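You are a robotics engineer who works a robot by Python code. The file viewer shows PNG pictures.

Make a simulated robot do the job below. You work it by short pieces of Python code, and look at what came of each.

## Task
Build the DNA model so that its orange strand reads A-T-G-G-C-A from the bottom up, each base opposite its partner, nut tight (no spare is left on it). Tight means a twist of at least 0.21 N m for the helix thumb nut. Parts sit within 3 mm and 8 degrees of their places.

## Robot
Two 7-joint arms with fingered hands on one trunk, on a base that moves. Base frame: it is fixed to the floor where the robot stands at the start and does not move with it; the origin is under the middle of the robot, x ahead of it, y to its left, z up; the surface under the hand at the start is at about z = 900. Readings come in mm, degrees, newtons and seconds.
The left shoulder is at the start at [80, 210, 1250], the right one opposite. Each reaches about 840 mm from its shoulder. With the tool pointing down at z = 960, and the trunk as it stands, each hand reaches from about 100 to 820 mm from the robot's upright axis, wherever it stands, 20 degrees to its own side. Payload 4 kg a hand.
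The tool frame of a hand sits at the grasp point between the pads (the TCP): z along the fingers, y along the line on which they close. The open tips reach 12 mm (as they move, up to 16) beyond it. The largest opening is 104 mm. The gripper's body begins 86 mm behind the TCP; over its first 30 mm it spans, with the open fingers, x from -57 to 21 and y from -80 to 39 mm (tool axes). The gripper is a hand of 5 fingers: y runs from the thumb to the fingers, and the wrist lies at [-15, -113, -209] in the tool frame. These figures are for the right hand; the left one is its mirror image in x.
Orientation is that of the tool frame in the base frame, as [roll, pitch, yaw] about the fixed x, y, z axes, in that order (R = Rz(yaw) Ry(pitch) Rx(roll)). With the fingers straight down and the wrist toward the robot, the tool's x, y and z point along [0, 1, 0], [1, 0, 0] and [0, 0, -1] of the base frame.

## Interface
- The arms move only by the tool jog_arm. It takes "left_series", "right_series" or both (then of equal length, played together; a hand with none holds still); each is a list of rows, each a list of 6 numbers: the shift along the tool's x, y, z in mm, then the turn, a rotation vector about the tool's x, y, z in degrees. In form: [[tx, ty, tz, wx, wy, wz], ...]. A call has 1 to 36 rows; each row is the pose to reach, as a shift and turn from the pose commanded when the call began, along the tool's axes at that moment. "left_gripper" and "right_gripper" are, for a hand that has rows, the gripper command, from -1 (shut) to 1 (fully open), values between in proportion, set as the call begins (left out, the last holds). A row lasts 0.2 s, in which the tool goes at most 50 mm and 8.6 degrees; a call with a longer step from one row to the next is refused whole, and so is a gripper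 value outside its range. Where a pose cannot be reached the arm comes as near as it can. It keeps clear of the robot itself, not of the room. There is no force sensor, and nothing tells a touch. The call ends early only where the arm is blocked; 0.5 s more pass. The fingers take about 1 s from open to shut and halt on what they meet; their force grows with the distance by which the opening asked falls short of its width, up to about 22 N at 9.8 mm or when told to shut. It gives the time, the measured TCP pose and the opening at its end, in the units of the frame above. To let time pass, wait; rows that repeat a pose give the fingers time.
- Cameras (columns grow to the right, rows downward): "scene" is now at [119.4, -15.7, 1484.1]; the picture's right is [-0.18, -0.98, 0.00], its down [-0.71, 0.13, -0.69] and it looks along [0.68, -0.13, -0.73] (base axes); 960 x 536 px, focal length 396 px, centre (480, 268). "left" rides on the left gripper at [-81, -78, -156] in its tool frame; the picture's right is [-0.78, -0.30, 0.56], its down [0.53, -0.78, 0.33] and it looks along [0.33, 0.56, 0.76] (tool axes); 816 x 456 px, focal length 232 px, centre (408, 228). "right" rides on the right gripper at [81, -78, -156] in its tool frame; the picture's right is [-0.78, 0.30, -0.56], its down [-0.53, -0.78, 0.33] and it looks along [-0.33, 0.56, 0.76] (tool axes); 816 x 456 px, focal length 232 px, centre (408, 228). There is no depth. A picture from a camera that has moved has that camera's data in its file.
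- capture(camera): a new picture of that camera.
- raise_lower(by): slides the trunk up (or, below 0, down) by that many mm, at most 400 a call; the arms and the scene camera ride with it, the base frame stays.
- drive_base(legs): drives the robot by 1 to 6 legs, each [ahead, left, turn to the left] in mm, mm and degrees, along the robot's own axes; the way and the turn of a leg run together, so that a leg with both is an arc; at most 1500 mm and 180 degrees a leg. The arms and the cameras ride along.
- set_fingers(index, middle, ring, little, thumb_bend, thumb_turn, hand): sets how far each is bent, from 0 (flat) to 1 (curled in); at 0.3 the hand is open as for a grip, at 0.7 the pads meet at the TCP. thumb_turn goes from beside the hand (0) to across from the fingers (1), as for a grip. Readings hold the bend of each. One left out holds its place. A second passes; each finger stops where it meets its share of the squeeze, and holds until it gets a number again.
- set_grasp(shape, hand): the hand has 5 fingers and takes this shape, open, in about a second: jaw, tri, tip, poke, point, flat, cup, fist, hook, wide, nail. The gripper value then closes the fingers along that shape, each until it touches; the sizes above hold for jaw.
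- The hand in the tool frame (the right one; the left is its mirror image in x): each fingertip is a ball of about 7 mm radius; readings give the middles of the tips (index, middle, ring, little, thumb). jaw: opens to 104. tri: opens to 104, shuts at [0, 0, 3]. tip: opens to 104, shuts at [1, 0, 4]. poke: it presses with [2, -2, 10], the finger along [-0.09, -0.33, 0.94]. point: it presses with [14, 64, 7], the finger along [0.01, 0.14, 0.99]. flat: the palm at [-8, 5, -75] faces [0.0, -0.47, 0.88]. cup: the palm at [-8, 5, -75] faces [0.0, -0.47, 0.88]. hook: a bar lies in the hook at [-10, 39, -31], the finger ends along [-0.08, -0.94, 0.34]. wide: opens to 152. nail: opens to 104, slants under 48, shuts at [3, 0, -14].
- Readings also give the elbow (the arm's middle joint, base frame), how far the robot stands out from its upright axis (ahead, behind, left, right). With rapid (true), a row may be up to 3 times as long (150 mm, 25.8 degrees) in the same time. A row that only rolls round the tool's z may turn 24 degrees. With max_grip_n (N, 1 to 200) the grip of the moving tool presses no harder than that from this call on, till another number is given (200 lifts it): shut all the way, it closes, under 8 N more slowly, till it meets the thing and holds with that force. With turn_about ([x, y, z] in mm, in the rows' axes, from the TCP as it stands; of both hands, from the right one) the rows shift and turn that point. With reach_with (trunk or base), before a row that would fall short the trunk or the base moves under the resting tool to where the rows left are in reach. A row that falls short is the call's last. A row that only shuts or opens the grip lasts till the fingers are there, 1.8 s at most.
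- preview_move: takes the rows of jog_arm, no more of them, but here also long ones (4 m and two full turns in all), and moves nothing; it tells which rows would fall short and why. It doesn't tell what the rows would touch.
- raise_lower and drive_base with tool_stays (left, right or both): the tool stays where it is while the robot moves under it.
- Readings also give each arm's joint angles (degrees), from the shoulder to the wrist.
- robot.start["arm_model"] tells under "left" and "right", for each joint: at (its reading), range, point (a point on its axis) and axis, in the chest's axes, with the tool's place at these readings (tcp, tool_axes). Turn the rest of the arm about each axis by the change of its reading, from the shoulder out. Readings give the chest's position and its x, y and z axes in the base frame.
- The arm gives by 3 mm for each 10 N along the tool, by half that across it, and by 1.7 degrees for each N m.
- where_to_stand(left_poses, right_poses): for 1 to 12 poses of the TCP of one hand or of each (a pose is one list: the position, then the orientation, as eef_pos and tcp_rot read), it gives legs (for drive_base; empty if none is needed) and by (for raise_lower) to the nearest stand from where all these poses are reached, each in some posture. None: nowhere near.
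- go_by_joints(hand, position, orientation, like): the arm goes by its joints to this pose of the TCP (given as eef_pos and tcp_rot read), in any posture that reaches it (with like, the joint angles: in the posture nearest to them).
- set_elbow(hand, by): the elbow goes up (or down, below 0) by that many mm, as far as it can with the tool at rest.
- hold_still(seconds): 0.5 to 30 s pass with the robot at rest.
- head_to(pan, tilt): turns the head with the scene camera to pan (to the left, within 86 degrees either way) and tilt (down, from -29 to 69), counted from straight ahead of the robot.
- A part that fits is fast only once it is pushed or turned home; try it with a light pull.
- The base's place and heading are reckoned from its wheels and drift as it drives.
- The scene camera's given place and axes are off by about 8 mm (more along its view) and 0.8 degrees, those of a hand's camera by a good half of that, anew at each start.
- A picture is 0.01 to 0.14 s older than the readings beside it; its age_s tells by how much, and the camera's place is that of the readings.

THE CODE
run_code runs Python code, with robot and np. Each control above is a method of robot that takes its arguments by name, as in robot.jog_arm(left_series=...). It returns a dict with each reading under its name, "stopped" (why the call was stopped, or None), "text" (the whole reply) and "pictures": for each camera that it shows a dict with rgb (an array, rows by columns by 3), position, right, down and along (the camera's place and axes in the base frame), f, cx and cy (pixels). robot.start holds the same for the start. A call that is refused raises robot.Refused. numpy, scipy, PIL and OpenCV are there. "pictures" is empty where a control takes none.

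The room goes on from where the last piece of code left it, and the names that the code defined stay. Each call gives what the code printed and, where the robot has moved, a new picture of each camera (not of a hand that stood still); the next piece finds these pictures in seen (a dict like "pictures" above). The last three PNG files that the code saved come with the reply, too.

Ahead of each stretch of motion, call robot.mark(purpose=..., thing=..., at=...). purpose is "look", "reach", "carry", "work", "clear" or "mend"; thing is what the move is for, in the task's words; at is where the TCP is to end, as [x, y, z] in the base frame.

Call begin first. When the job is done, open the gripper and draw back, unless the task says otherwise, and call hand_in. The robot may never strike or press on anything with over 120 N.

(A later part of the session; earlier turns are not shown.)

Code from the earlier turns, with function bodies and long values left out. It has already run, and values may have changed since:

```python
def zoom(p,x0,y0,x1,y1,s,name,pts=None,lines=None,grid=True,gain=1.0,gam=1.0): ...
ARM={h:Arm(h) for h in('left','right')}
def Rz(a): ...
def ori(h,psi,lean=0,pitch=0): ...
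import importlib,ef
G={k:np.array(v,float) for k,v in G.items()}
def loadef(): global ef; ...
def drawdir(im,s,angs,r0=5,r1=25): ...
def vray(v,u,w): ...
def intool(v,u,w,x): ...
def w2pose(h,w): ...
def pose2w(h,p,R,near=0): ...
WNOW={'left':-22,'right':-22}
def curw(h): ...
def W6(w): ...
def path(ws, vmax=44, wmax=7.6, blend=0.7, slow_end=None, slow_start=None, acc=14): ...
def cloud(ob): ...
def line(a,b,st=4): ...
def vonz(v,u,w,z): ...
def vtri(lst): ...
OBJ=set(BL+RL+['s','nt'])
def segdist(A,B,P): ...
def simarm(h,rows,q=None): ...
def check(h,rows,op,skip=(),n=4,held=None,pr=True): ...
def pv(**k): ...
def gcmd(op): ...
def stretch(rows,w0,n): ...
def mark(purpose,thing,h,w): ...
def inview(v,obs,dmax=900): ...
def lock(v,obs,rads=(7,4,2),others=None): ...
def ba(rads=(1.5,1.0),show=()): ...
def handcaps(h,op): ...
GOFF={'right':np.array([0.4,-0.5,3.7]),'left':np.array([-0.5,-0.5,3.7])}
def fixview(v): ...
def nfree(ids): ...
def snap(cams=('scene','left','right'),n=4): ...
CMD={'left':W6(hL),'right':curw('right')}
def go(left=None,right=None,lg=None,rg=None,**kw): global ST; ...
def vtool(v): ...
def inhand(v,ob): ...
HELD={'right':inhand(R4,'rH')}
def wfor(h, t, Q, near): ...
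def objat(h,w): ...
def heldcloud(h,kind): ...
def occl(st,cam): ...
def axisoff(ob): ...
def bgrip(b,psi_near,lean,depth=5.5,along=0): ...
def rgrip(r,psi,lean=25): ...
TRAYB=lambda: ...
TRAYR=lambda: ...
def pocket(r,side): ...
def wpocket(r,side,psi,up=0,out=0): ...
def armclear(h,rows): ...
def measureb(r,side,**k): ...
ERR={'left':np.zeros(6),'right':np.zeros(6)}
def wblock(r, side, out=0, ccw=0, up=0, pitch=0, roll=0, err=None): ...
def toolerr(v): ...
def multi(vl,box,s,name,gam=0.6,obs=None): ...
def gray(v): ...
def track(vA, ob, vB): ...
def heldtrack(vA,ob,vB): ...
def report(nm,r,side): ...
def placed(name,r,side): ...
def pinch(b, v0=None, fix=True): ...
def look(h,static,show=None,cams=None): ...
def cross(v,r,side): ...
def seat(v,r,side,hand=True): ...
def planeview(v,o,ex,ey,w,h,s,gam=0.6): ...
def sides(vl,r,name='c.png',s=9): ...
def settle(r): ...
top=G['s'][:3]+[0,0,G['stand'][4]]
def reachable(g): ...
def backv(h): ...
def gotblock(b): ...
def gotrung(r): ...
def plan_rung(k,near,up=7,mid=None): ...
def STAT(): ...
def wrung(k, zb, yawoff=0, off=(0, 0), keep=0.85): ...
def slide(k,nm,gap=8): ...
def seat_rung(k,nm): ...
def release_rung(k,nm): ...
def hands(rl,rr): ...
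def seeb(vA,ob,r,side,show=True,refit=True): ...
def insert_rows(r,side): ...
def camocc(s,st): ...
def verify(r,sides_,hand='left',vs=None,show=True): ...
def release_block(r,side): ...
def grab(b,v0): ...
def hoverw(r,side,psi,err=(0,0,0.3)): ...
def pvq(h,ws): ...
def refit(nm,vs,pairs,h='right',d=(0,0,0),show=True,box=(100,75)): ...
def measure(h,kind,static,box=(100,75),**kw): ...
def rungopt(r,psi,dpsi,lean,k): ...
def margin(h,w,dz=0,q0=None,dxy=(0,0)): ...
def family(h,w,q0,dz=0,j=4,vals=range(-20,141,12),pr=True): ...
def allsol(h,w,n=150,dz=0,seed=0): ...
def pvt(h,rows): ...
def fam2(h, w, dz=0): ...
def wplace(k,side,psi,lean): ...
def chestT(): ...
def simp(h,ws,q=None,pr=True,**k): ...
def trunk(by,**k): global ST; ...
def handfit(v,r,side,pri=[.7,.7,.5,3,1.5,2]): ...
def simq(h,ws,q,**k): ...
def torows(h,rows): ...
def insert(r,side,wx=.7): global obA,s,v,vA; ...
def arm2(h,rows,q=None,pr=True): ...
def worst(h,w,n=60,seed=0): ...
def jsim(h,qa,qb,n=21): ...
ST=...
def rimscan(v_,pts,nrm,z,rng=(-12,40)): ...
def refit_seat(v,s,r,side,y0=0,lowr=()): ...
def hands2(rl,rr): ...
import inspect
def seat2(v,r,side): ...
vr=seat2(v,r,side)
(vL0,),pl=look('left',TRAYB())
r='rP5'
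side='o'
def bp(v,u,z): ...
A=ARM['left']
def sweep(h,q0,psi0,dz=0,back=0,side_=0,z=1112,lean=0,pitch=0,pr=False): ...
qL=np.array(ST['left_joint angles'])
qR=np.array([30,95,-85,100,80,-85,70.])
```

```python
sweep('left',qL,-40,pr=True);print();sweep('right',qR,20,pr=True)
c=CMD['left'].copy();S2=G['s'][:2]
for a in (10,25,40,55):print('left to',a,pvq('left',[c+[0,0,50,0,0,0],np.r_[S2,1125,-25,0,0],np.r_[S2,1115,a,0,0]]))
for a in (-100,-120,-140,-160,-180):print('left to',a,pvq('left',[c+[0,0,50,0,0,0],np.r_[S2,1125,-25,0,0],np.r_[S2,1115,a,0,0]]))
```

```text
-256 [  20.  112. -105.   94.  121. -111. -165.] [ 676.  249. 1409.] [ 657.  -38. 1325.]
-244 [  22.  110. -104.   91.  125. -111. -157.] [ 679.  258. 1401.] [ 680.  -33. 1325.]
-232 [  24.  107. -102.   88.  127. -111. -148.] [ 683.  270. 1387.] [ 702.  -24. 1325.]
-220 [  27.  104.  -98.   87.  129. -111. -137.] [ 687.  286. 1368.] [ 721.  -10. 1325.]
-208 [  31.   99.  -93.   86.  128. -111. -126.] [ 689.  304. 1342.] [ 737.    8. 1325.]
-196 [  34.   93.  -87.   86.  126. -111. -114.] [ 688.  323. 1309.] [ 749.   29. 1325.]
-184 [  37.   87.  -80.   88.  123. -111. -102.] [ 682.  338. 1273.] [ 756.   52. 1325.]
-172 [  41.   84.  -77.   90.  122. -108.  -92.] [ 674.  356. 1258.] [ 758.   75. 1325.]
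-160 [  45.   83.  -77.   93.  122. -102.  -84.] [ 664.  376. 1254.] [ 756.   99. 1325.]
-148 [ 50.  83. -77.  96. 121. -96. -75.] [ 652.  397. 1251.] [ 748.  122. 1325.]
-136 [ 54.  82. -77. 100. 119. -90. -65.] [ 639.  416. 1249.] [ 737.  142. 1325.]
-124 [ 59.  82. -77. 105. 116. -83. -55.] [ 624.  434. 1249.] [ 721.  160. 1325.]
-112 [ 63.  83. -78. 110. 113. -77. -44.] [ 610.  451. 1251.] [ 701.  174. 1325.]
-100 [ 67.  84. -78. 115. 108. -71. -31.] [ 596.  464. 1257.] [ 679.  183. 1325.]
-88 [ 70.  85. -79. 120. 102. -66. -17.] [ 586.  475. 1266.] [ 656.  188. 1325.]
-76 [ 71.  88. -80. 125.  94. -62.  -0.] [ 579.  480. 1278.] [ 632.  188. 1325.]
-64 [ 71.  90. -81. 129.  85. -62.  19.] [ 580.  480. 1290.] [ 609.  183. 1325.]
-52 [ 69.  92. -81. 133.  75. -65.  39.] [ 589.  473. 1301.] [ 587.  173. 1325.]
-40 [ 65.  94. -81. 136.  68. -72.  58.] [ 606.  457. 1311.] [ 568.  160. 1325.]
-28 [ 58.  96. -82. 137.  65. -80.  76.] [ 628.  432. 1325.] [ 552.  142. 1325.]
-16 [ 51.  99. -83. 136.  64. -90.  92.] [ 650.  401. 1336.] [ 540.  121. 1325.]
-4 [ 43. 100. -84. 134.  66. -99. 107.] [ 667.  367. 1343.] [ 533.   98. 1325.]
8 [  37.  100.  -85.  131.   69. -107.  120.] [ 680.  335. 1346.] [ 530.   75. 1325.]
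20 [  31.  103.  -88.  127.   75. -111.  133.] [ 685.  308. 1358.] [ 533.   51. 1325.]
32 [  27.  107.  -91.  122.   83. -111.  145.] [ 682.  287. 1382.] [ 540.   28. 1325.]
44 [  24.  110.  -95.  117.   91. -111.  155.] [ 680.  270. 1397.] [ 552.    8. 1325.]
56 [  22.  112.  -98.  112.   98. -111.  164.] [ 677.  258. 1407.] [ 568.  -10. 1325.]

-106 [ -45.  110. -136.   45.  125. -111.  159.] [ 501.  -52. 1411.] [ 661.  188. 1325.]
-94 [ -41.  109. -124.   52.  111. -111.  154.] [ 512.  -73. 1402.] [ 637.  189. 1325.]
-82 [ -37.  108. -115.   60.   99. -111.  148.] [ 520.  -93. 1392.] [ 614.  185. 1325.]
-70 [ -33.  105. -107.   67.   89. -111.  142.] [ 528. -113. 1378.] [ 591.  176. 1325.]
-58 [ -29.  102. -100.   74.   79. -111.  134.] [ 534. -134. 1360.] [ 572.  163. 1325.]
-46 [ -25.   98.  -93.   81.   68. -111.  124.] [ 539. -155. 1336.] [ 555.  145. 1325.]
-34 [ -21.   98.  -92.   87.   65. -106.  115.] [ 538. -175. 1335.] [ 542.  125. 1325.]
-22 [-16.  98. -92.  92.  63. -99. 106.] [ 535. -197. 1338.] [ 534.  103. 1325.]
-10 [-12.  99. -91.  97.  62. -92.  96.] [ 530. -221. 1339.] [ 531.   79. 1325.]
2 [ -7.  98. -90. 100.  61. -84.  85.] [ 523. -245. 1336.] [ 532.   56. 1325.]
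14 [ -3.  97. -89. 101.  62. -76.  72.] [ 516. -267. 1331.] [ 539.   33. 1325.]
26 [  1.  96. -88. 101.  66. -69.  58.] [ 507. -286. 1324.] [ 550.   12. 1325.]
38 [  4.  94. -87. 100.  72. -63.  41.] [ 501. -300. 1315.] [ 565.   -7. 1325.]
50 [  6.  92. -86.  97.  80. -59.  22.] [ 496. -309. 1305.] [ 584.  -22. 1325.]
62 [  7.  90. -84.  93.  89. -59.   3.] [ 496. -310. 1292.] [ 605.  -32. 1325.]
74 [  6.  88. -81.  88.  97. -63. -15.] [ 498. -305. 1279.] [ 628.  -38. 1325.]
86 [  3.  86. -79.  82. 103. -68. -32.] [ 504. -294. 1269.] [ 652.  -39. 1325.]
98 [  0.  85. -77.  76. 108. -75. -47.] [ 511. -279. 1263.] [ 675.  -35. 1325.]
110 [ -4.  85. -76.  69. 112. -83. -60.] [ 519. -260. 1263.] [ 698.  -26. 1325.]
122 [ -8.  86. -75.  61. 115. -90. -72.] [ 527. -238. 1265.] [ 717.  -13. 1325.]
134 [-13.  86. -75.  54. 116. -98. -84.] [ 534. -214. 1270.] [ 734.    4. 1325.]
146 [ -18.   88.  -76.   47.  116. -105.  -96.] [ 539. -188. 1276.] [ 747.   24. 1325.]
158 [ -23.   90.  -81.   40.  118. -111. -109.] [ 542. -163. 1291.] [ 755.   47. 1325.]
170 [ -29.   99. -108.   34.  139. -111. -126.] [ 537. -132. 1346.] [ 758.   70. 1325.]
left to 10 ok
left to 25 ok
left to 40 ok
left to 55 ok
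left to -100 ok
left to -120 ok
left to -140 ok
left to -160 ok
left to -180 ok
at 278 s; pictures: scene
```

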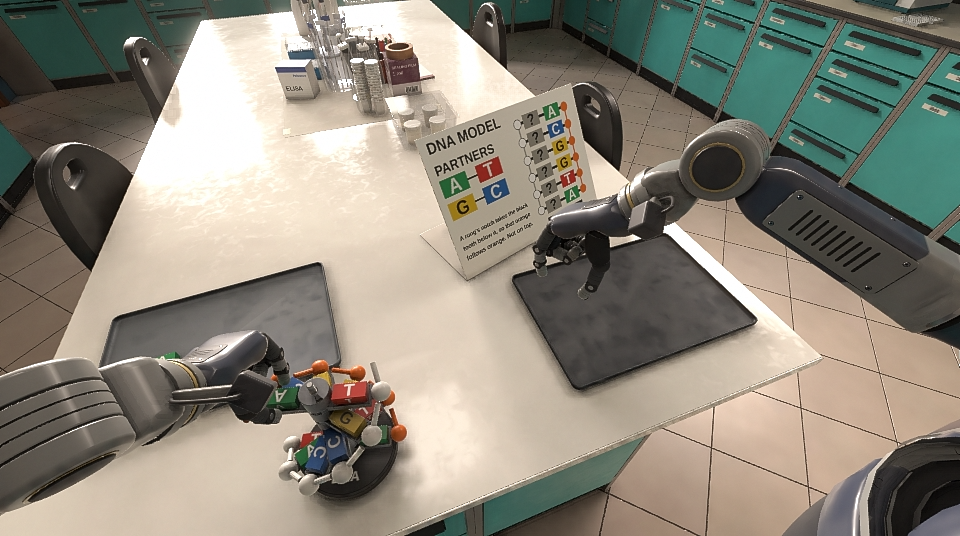

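```python
gL=np.r_[G['nt'][:2],G['nt'][2]-5.0,-25,0,0];gC=gL-np.array([0.3,0.8,-0.3,0,0,0])
c=CMD['left'].copy()
wsL=[c,c+[0,0,55,0,0,0],[820,200,1110,-25,0,0],gC+[0,0,60,0,0,0],gC]
rL=path(wsL,slow_start=(12,10),slow_end=(15,10));check('left',rL[:3],30,n=5);check('left',rL[3:],44,n=7);print(pvt('left',rL),arm2('left',rL,pr=False))
simq('left',wsL,np.array(ST['left_joint angles']))
check('left',rL,44,n=5)
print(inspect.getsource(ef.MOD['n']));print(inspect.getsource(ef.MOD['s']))
```

```text
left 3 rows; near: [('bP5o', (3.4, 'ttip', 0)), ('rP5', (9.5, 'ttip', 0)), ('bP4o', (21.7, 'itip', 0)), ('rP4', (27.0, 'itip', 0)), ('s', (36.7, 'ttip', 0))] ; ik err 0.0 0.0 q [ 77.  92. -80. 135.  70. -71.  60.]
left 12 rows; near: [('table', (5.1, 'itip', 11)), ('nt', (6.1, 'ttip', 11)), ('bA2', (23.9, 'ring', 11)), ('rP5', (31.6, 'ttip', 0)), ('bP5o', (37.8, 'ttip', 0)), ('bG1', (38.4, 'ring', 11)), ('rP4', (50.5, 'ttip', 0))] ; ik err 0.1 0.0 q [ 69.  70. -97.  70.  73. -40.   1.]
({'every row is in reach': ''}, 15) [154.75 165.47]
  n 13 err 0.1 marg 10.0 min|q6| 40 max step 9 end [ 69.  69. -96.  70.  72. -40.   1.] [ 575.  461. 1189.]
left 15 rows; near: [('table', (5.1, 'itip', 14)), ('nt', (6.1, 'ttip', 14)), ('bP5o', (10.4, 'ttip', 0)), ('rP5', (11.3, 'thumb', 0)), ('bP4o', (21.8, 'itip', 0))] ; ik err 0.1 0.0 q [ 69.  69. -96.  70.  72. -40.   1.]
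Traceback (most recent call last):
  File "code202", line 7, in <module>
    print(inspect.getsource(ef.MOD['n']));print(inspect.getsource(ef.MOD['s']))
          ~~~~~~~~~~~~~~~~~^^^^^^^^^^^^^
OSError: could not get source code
at 278 s; pictures: scene
```

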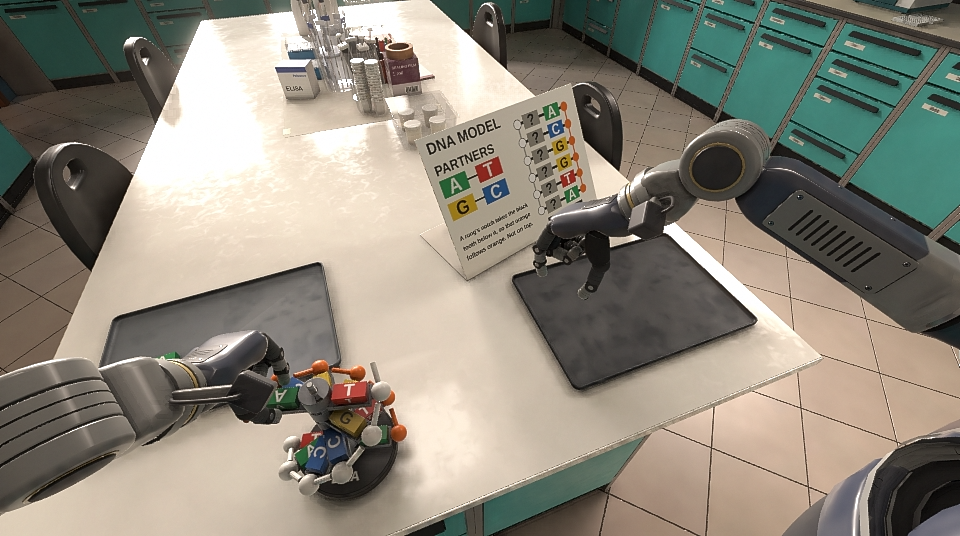

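```python
mark('reach','thumb nut','left',gC);go(left=rL,lg=gcmd(44))
(vL0,),pl=look('left',TRAYB())
print(pose2w('left',*vtool(vL0),WNOW['left'])-gL)
u=ef.pj(vL0,ef.campose(vL0,G),G['nt'][:3]);multi([vL0,vL0],(u[0]-45,u[1]-45,u[0]+45,u[1]+45),7,'a.png',obs=[[],['nt']])
vs=verify('rP5','ow',hand=None)
```

```text
left t 282.5 at [927.9 255.7 916.4 -25.1   0.2  -0.1] err [-0.1 -0.1 -0.2 -0.1  0.2 -0.1] width 40.0 q [ 70.  69. -95.  71.  71. -41.   0.]
['L145']
L145 [-0.15  0.99 -0.66 -0.07 -0.01  0.01] tool-cmd [-0.75  1.11 -0.02 -0.11  0.21 -0.15]
[-1.05  0.31  0.28 -0.11  0.21 -0.15]
['S146']
rP5 off axis/height [ 0.26 -0.27  0.38] yaw-nominal -2.36 tilt [-0.17  0.45]
[39] q5o bottom off pocket (out, ccw, up) [ 0.17 -0.13  1.47] yaw 0.4 roll,pitch 0.12 0.57
[42] q5w bottom off pocket (out, ccw, up) [-0.62 -0.41  0.45] yaw 1.84 roll,pitch 1.47 0.52
at 282 s; pictures: scene, left, a.png, b.png
```

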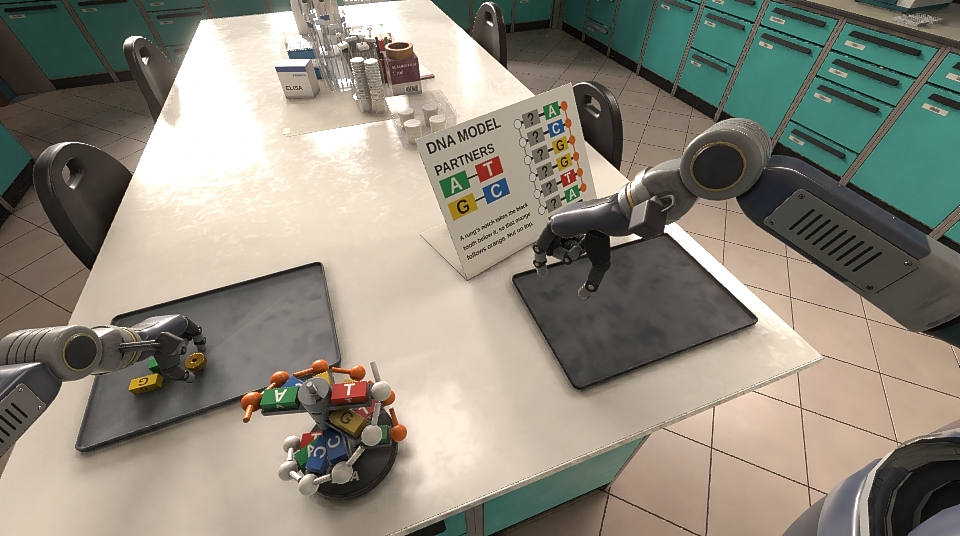

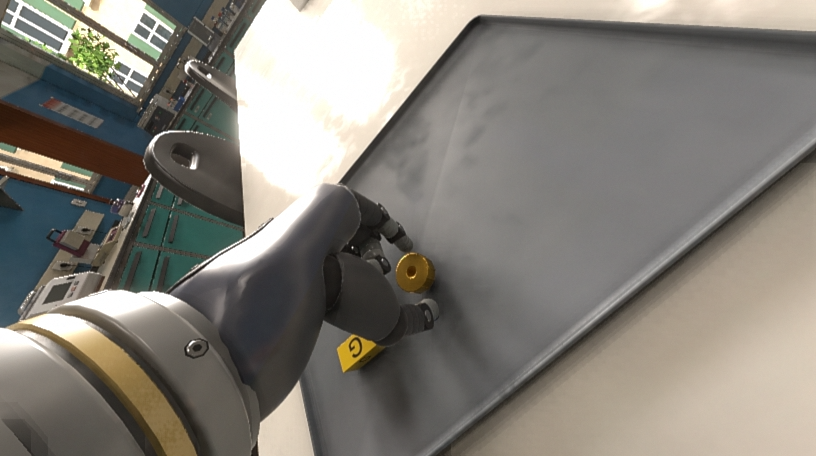

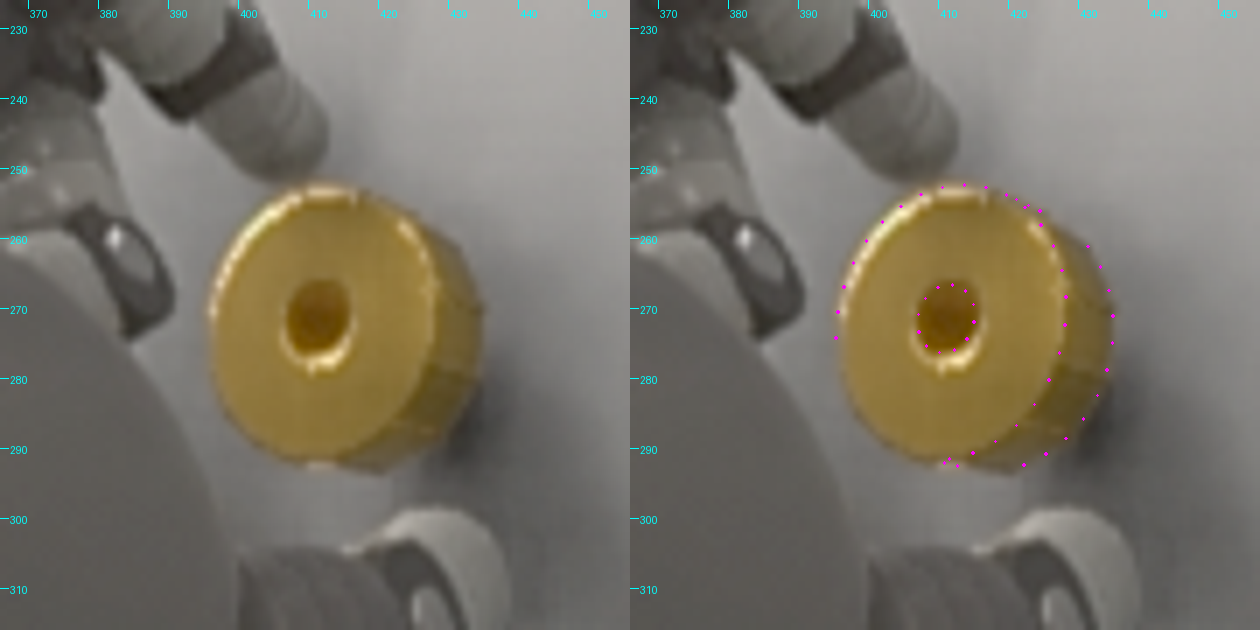

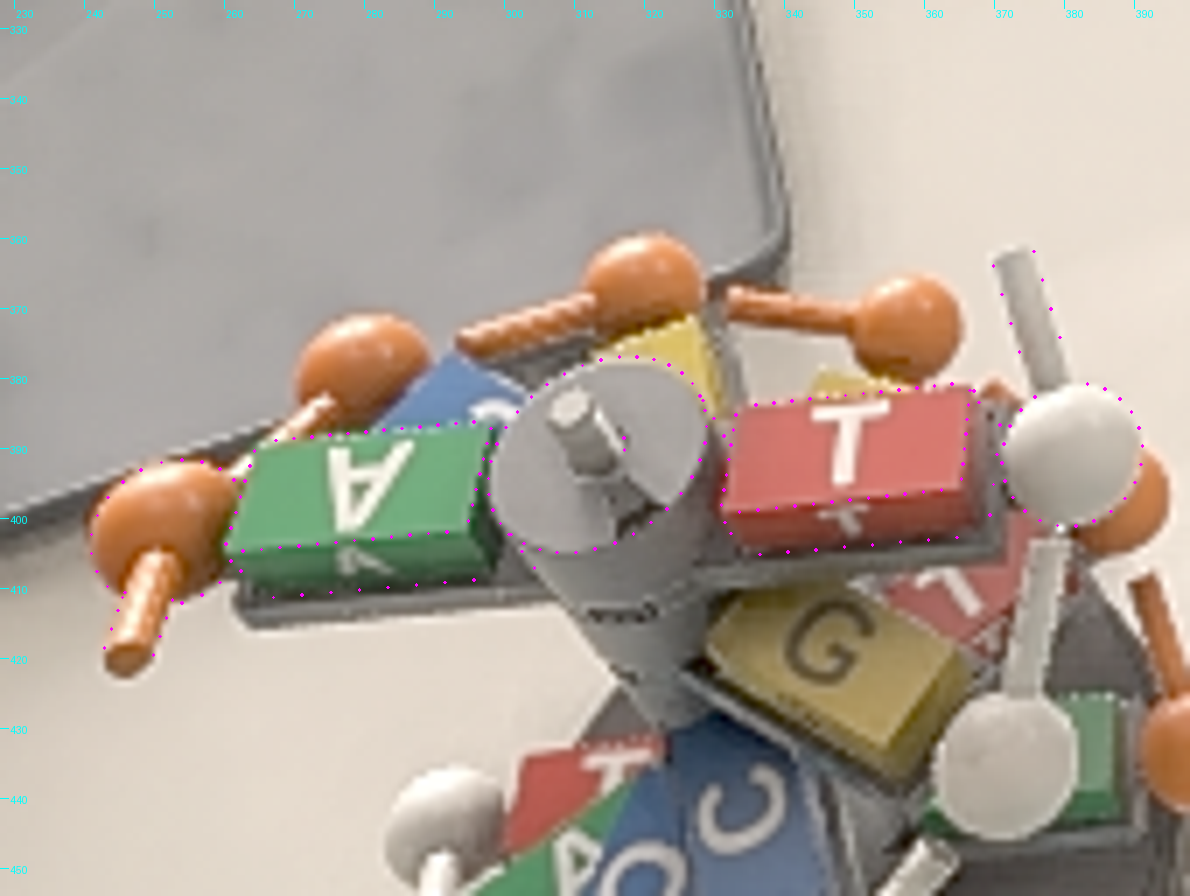

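```python
go(left=[CMD['left']],lg=-1,max_grip_n=10)
OBJ.discard('nt');(vA,),pl=look('left',TRAYB())
obA='nH'+vA['id'];G[obA]=np.r_[G['nt'],0,0]
SD,M,rr=ef.fit(G,[(vA,obA)],{obA:([2,2,.3,0,1,1],G[obA].copy())},rads=(4,2,1.2));print(G[obA],SD[obA])
HELD['left']=inhand(vA,obA);p,R=vtool(vA);print('grip point in nut frame',Rz(25)@(p+R@GOFF['left']-G[obA][:3]),ST['left_fingertips'][0],ST['left_fingertips'][4])
multi([vA,vA],(370,230,455,315),8,'a.png',obs=[[],[obA]],gam=0.7);print(vA['occ'] if len(vA['occ'])<4 else len(vA['occ']))
```

```text
left t 284.0 at [927.8 255.9 916.1 -25.1   0.2  -0.1] err [-0.2  0.1 -0.5 -0.1  0.2 -0.1] width 25.0 q [ 70.  69. -95.  71.  71. -41.   0.]
['L147']
L147 [-0.38  0.34 -0.4  -0.03  0.01  0.03] tool-cmd [-1.13  0.68 -0.03 -0.07  0.18 -0.1 ]
edges 41 median px 0.261
[927.14 257.69 921.37   0.     0.2   -0.35] [0.21 0.11 0.29 0.   0.74 0.57]
grip point in nut frame [ 0.23 -1.15 -4.77] [0.7, 18.1, 3.8] [-0.1, -21.5, 2.7]
110
at 284 s; pictures: scene, left, a.png
```

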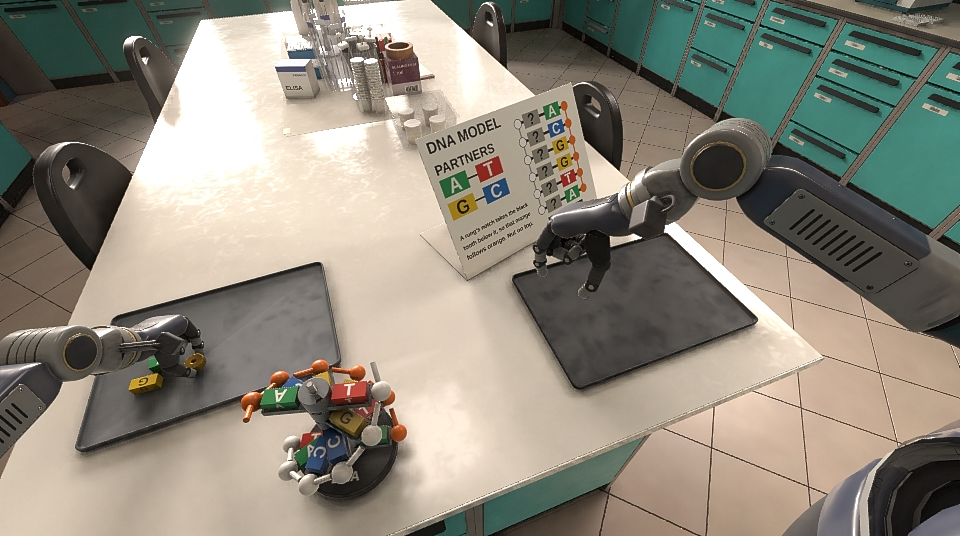

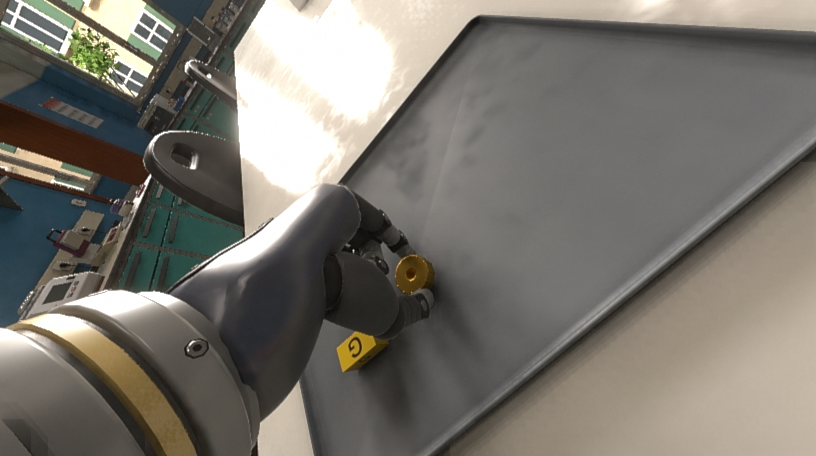

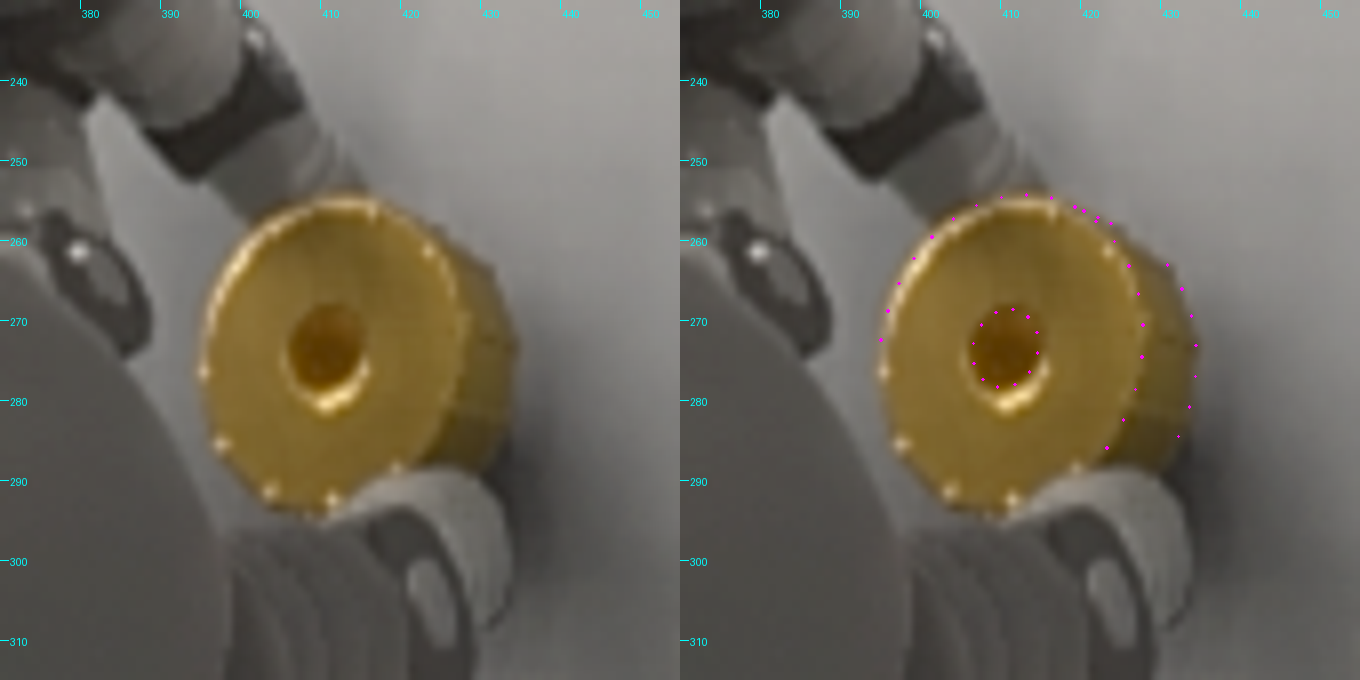

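```python
def wnut(psi,ztop,off=(0,0),err=None,lean=0):
    o,Qh=HELD['left'];R=ori('left',psi,lean,0);p=np.r_[G['s'][:2]+off,ztop]-R@o
    w=pose2w('left',p,R,psi);return w-(np.zeros(6) if err is None else np.r_[err[:3],0,0,0])
wP=wnut(5,top[2]+16+5,err=[0,0,0.5]);print(wP)
c=CMD['left'].copy()
wsL=[c,c+[0,0,70,0,0,0],[790,170,1150,-15,0,0],wP+[12,6,35,0,0,0],wP]
rL=path(wsL,slow_start=(12,8),slow_end=(15,10))
G['n_tmp']=np.zeros(4);Pn=np.vstack([cloud('n_tmp'),cloud('n_tmp')*[.55,.55,1]-[0,0,5]]);heldN=Pn@HELD['left'][1].T+HELD['left'][0]
check('left',rL,28,held=heldN,n=7);print(pvt('left',rL),arm2('left',rL,pr=False))
simq('left',wsL,np.array(ST['left_joint angles']));hands(rL,[CMD['right']])
print(ef.pj(vr,ef.campose(vr,G),np.r_[G['s'][:2],1127]),ef.pj(vr,ef.campose(vr,G),np.r_[G['s'][:2],1100]),ef.campose(vr,G)[0],ef.campose(vs[0],G)[0])
```

```text
[ 644.75   73.77 1121.92    5.     -0.     -0.  ]
left 16 rows; near: [('held-s', (6.3, '', 15)), ('table', (11.6, 'itip', 0)), ('s', (15.7, 'ttip', 15)), ('held-rP5', (15.8, '', 15)), ('rP5', (19.8, 'ttip', 15)), ('held-bA2', (21.3, '', 1)), ('held-bP5o', (28.7, '', 15))] ; ik err 0.1 0.0 q [  39.  107.  -84.  131.   74. -101.  118.]
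({'every row is in reach': ''}, 16) [164.39 172.07]
  n 14 err 0.1 marg 13.4 min|q6| 42 max step 16 end [  39.  107.  -84.  131.   74. -101.  118.] [ 669.  343. 1375.]
hand to hand [463 462 460 452 433 410 390 372 338 299 258 218 189 175 173 171]
[172.25 -21.14] [182.47  12.25] [ 509.51 -249.31 1298.  ] [ 349.52   20.39 1530.73]
at 284 s; pictures: scene
```

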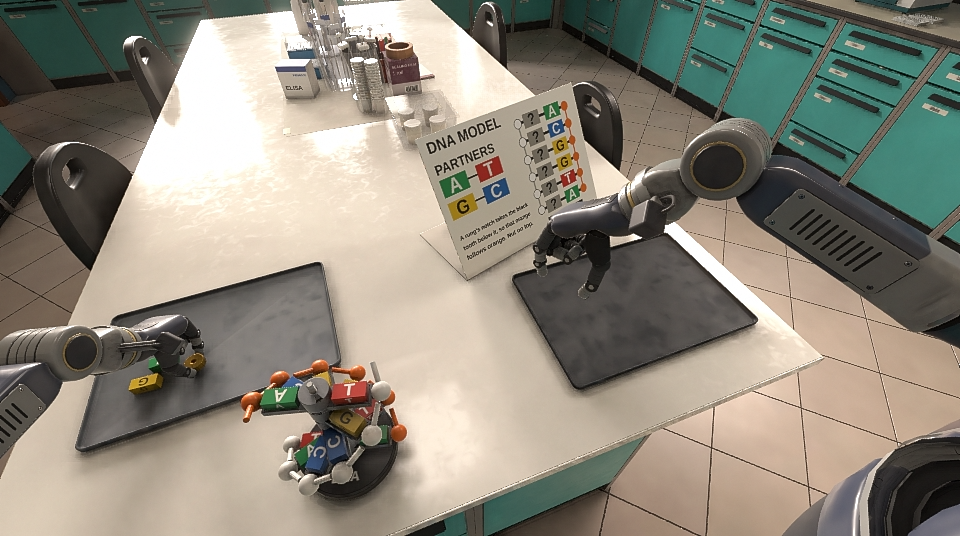

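```python
wP=wnut(-30,top[2]+16+4,err=[0,0.3,1.0]);print(wP)
wsL=[c,c+[0,0,70,0,0,0],[790,170,1150,-28,0,0],wP+[12,6,35,0,0,0],wP]
rL=path(wsL,slow_start=(12,8),slow_end=(15,10))
check('left',rL,28,held=heldN,n=4);o=pvt('left',rL);print(o)
if 'every row is in reach' in o[0]:
    mark('carry','thumb nut','left',wP);go(left=rL)
def seenut(show=True,prior=None,cams=('scene','left'),free=(1.5,1.5,1.5,0,3,3)):
    vs=snap(cams);st_=['s']+[o for o in OBJ if o[:2] in('rP','bP')];nm='nH'+vs[-1]['id'];v=vs[-1]
    for x in vs:
        if x['cam']=='scene':camocc(x,x['st'])
    G[nm]=(objat('left',pose2w('left',*vtool(v),WNOW['left'])) if prior is None else W6(prior)).copy();G[nm][3]=0
    oth=st_+[nm];pp=[(x,o) for x in vs for o in st_+inview(x,TRAYB(),1000 if x['cam']=='scene' else 450)]
    fr=nfree([x['id'] for x in vs]);ef.fit(G,pp,fr,rads=(3,1.5,1.2),others=oth,verbose=False)
    if prior is None:
        p,R=vtool(v);Q=R@HELD['left'][1];G[nm]=np.r_[p+R@HELD['left'][0],0,-np.degrees(Q[1,2]),np.degrees(Q[0,2])]
    pri=(list(free),G[nm].copy())
    SD,M,rr=ef.fit(G,[(x,nm) for x in vs],{nm:pri},rads=(3,2,1.2),others=oth,verbose=False)
    if v['cam']=='left':ERR['left']=toolerr(v)
    t,Q=ef.pose6(G[nm]);print('nut top off axis',(t[:2]-G['s'][:2]).round(2),'collar over hub',round(t[2]-16-G['s'][2]-162,2),'tilt',G[nm][4:].round(1),'sd',SD[nm][:3].round(2),[len(m['idx']) for m in M],'tool-cmd',ERR['left'].round(1))
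    if show:
        for x,fn in zip(vs,('b.png','a.png')):
            u=ef.pj(x,ef.campose(x,G),t-[0,0,10]);hw=36 if x['cam']=='scene' else 48
            multi([x,x],(u[0]-hw,u[1]-hw,u[0]+hw,u[1]+hw),9 if x['cam']=='scene' else 7,fn,obs=[[],oth],gam=.7)
    return nm,vs
nm,vs=seenut()
```

```text
[ 644.06   73.49 1120.42  -30.     -0.     -0.  ]
left 16 rows; near: [('held-s', (5.6, '', 15)), ('table', (11.7, 'itip', 0)), ('held-rP5', (14.2, '', 15)), ('s', (14.6, 'ttip', 15))] ; ik err 0.1 0.0 q [ 60. 102. -80. 136.  70. -76.  74.]
({'every row is in reach': ''}, 16)
left t 287.6 at [ 644.2   73.  1121.5  -29.9   -0.1   -0.1] err [ 0.2 -0.5  1.1  0.1 -0.1 -0.1] width 25.0 q [ 59.  98. -78. 137.  68. -81.  73.]
['S148', 'L148']
nut top off axis [ 0.06 -0.39] collar over hub 18.33 tilt [1.4 2.6] sd [0.55 0.16 0.86] [36] tool-cmd [ 0.1 -0.2  0.8  0.1 -0.3 -0.3]
at 288 s; pictures: scene, left, b.png, a.png
```

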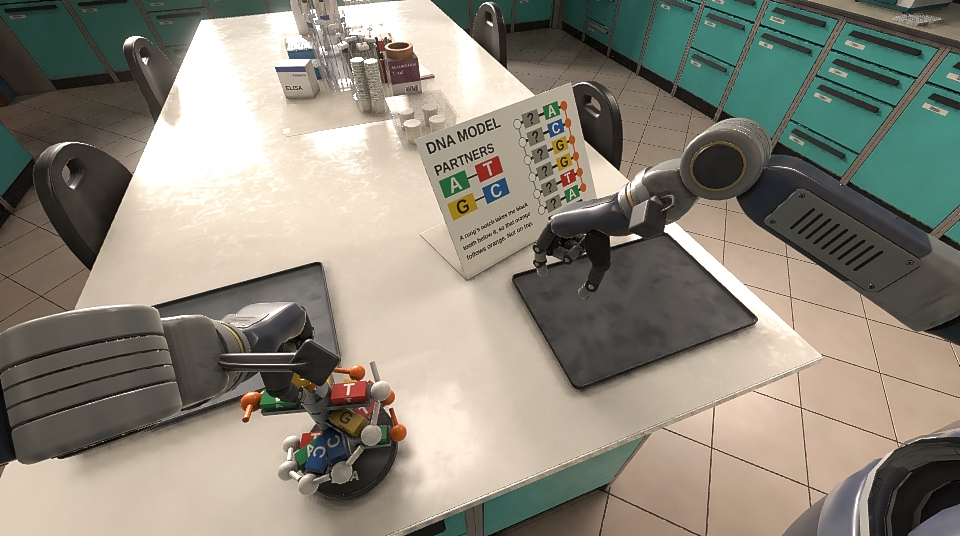

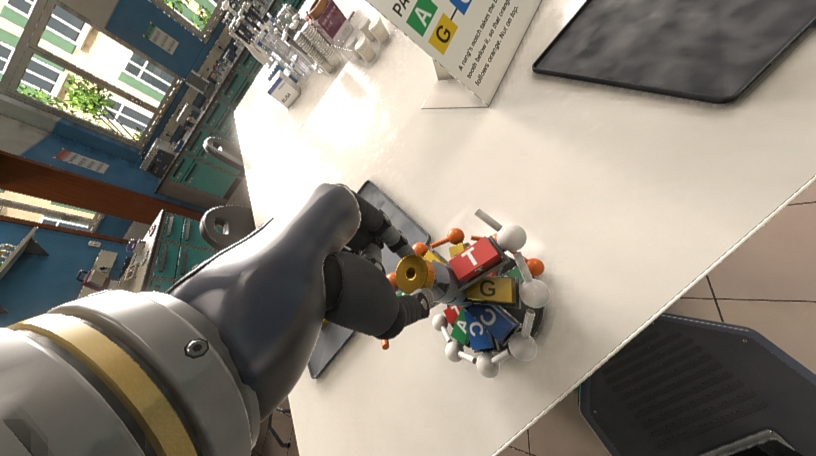

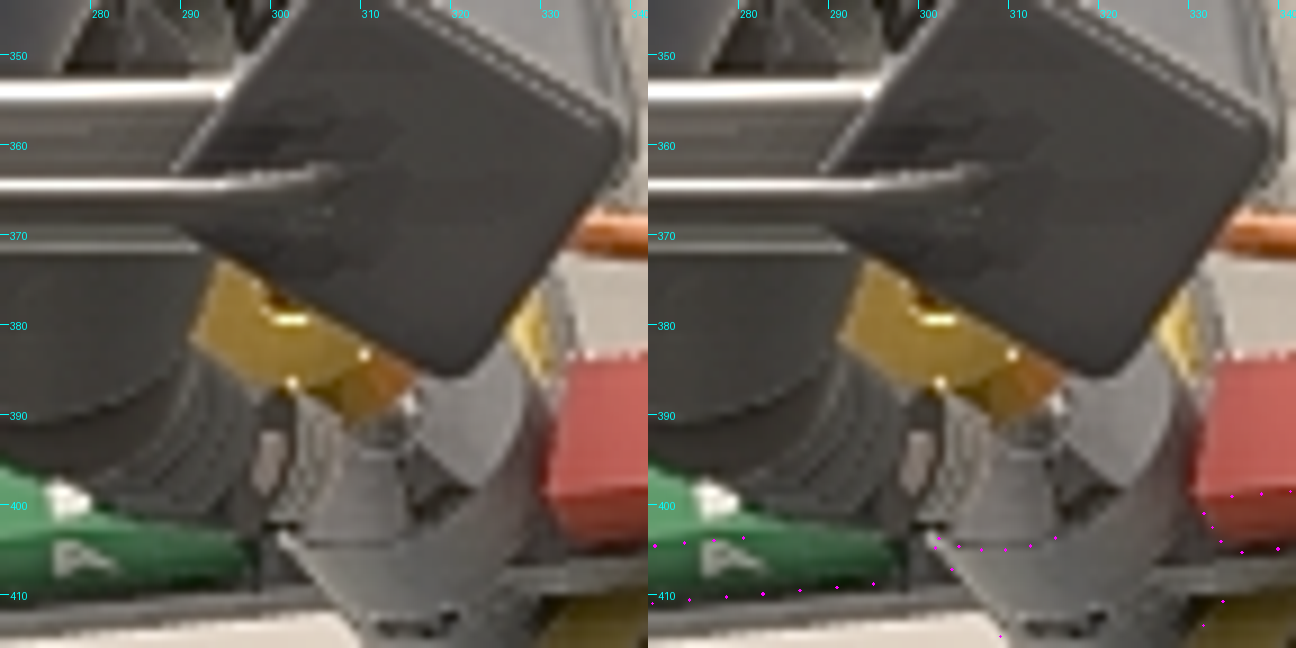

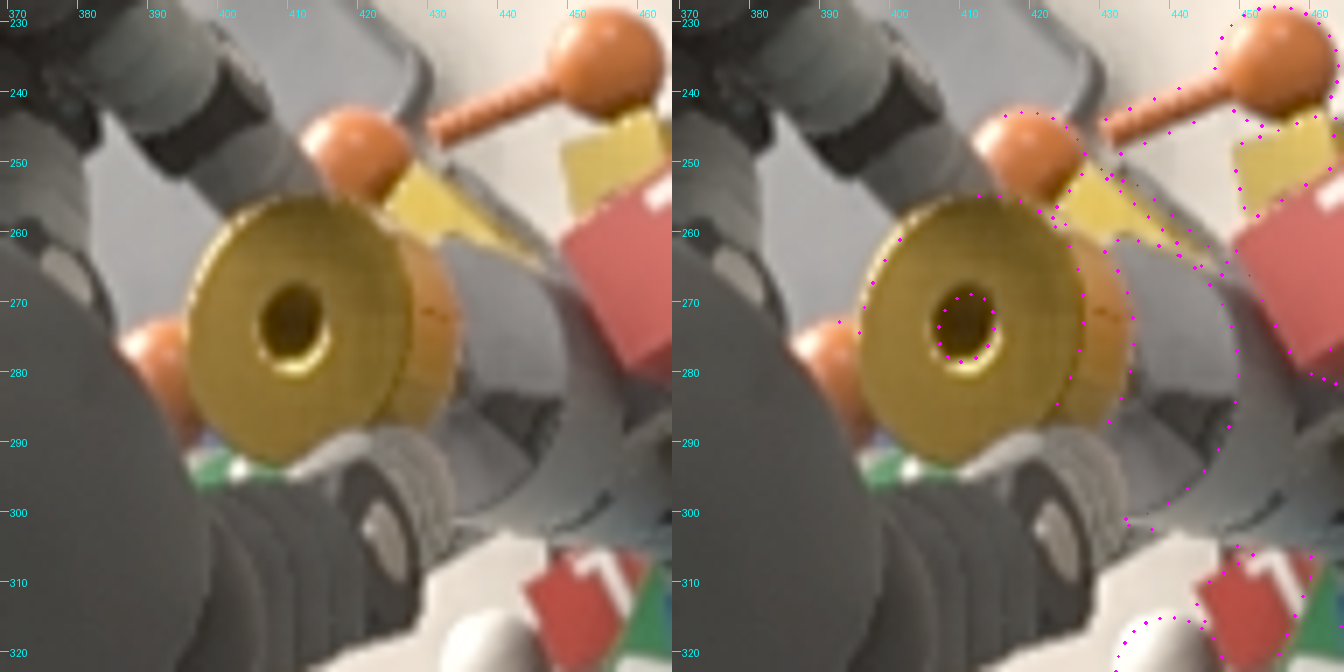

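```python
v=vs[1];p,R=vtool(v);print(p+R@HELD['left'][0]-top-[0,0,16],R@HELD['left'][1][:,2]*57.3)
s=vs[0];oc=s['occ'];s['occ']=[]
u=ef.pj(s,ef.campose(s,G),G[nm][:3]);multi([s,s],(u[0]-22,u[1]-15,u[0]+24,u[1]+28),14,'b.png',obs=[[],[nm,'rP5']],gam=.7);s['occ']=oc
vr,=snap(('right',));zoom(vr,140,0,230,60,12,'a.png',gam=.7)
```

```text
[ 0.04 -0.56  3.82] [-0.8  -0.52 57.29]
['R149']
at 288 s; pictures: b.png, a.png
```

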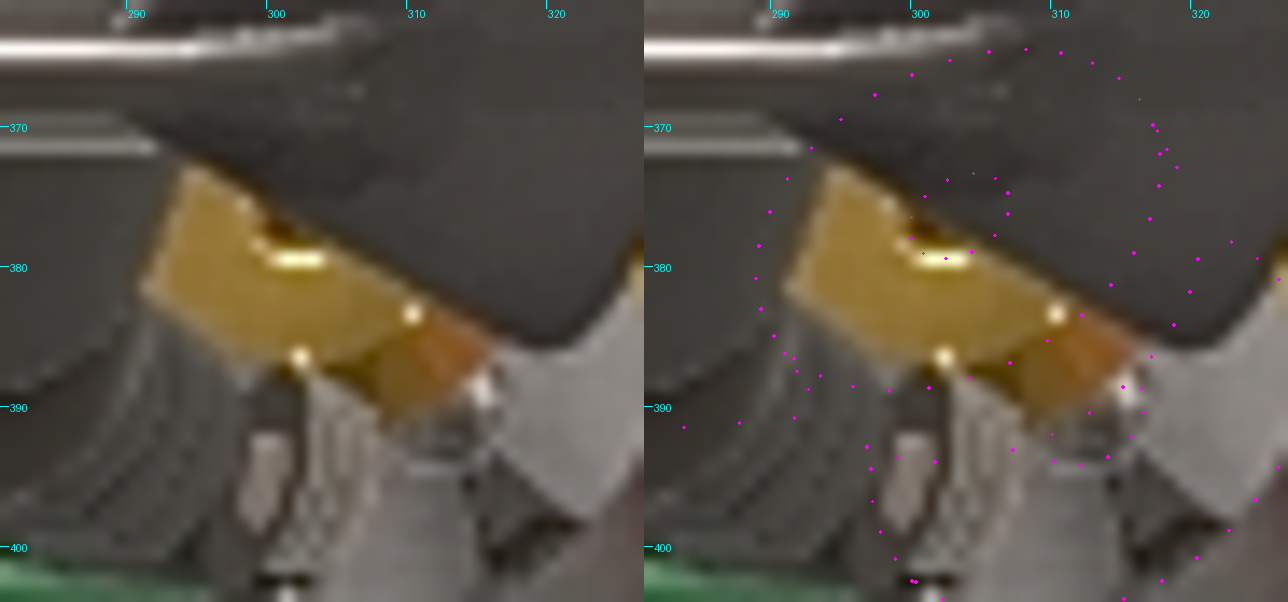

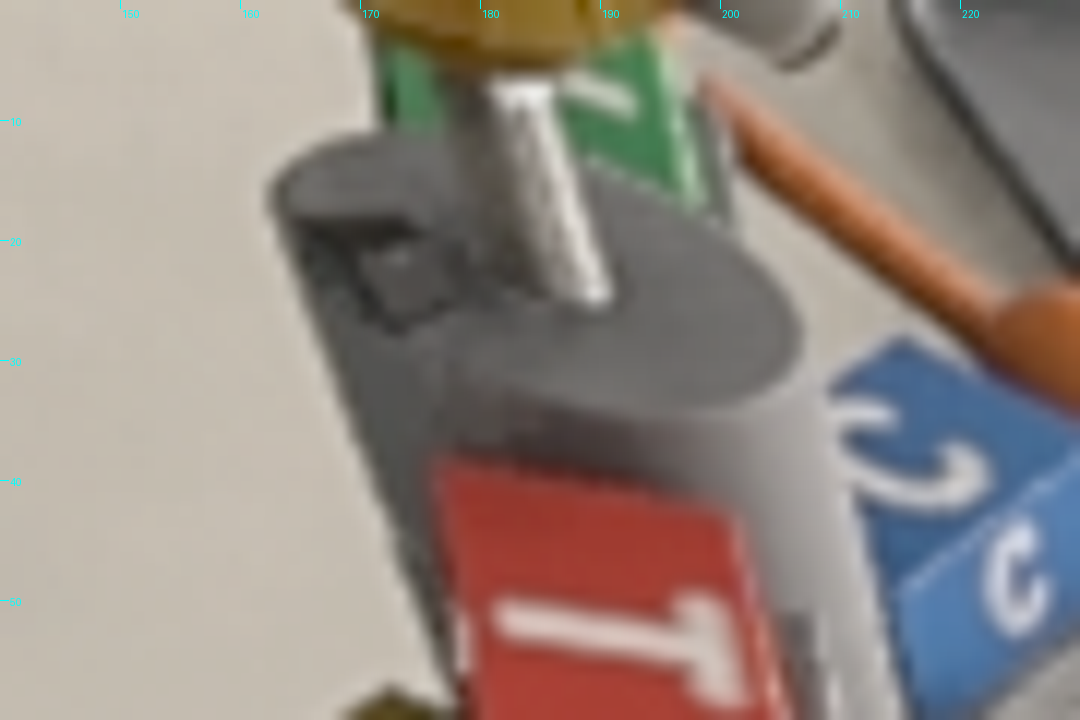

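```python
st_=['s']+[o for o in OBJ if o[:2] in('rP','bP')];oth=st_+[nm]
ef.fit(G,[(vr,o) for o in st_+inview(vr,TRAYB(),1000)],nfree([vr['id']]),rads=(3,2,1.2),others=oth,verbose=True);print(G['n_'+vr['id']])
vr['occ']=[]
G[nm]=np.r_[p+R@HELD['left'][0],0,0.5,-0.8]
cp=ef.campose(vr,G)
th=np.radians(np.arange(0,360,5));ring=lambda c,r_:[ef.pj(vr,cp,c+r_*np.array([np.cos(a),np.sin(a),0])) for a in th]
zoom(vr,155,0,215,40,18,'a.png',gam=.7,lines=[ring(G[nm][:3]-[0,0,11],15.3),ring(G[nm][:3]-[0,0,16],8),ring(top,3.94),ring(np.r_[top[:2],1091],18),ring(np.r_[top[:2],1091],3.94)])
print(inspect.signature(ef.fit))
```

```text
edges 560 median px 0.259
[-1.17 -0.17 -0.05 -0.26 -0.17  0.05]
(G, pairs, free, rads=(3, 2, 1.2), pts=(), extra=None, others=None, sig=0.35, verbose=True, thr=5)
at 288 s; pictures: a.png
```

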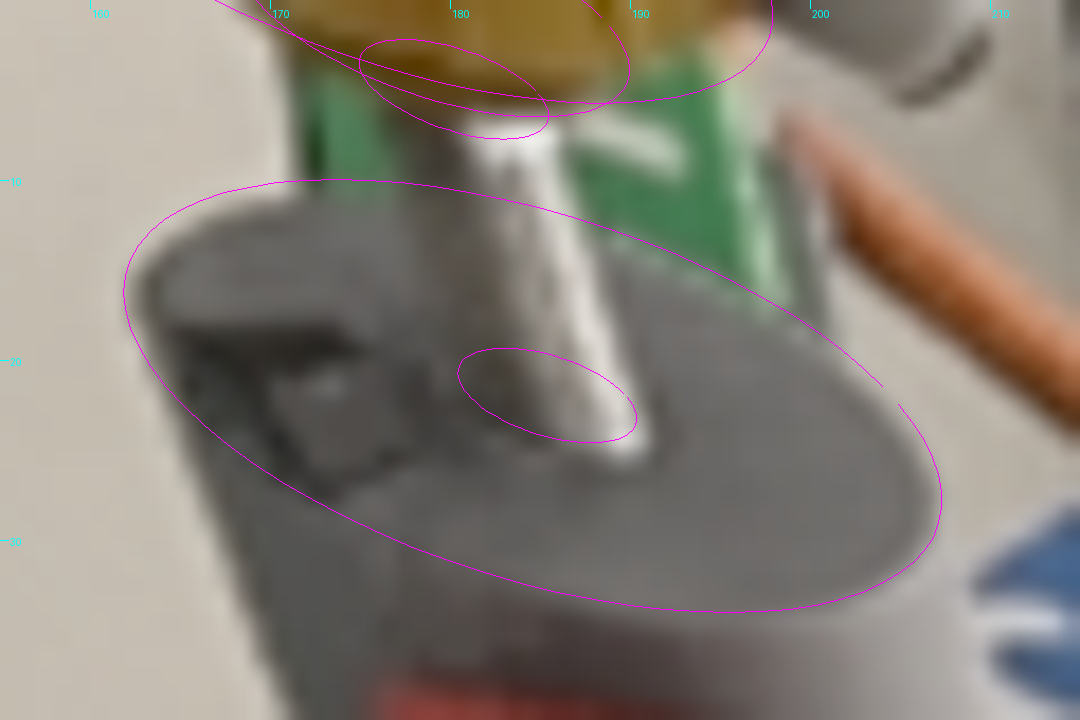

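```python
c=CMD['left'].copy();d=np.array([0.2,0.6,0,0,0,0])
rows=[c+d+[0,0,-z,0,0,0] for z in(1.5,3,4.5,6)]
mark('carry','thumb nut','left',rows[-1]);go(left=rows)
nm,vs=seenut()
def side_view(fn='c.png',nut=None):
    vr,=snap(('right',));cp=ef.campose(vr,G);ring=lambda c,r_:[ef.pj(vr,cp,c+r_*np.array([np.cos(a),np.sin(a),0])) for a in th]
    zoom(vr,150,0,220,45,14,fn,gam=.7);return vr
vr2=side_view()
v=vs[1];p,R=vtool(v);print(p+R@HELD['left'][0]-top-[0,0,16])
```

```text
left t 288.7 at [ 644.7   74.2 1114.2  -29.9   -0.    -0.1] err [ 0.5  0.1 -0.2  0.1 -0.  -0.1] width 25.0 q [ 59.  96. -80. 137.  66. -80.  73.]
['S150', 'L150']
nut top off axis [0.72 0.07] collar over hub 11.7 tilt [1.  1.6] sd [0.54 0.16 0.85] [39] tool-cmd [ 0.2 -0.9 -0.   0.2 -0.3 -0.2]
['R151']
[ 0.41 -0.57 -3.  ]
at 289 s; pictures: scene, left, b.png, a.png, c.png
```

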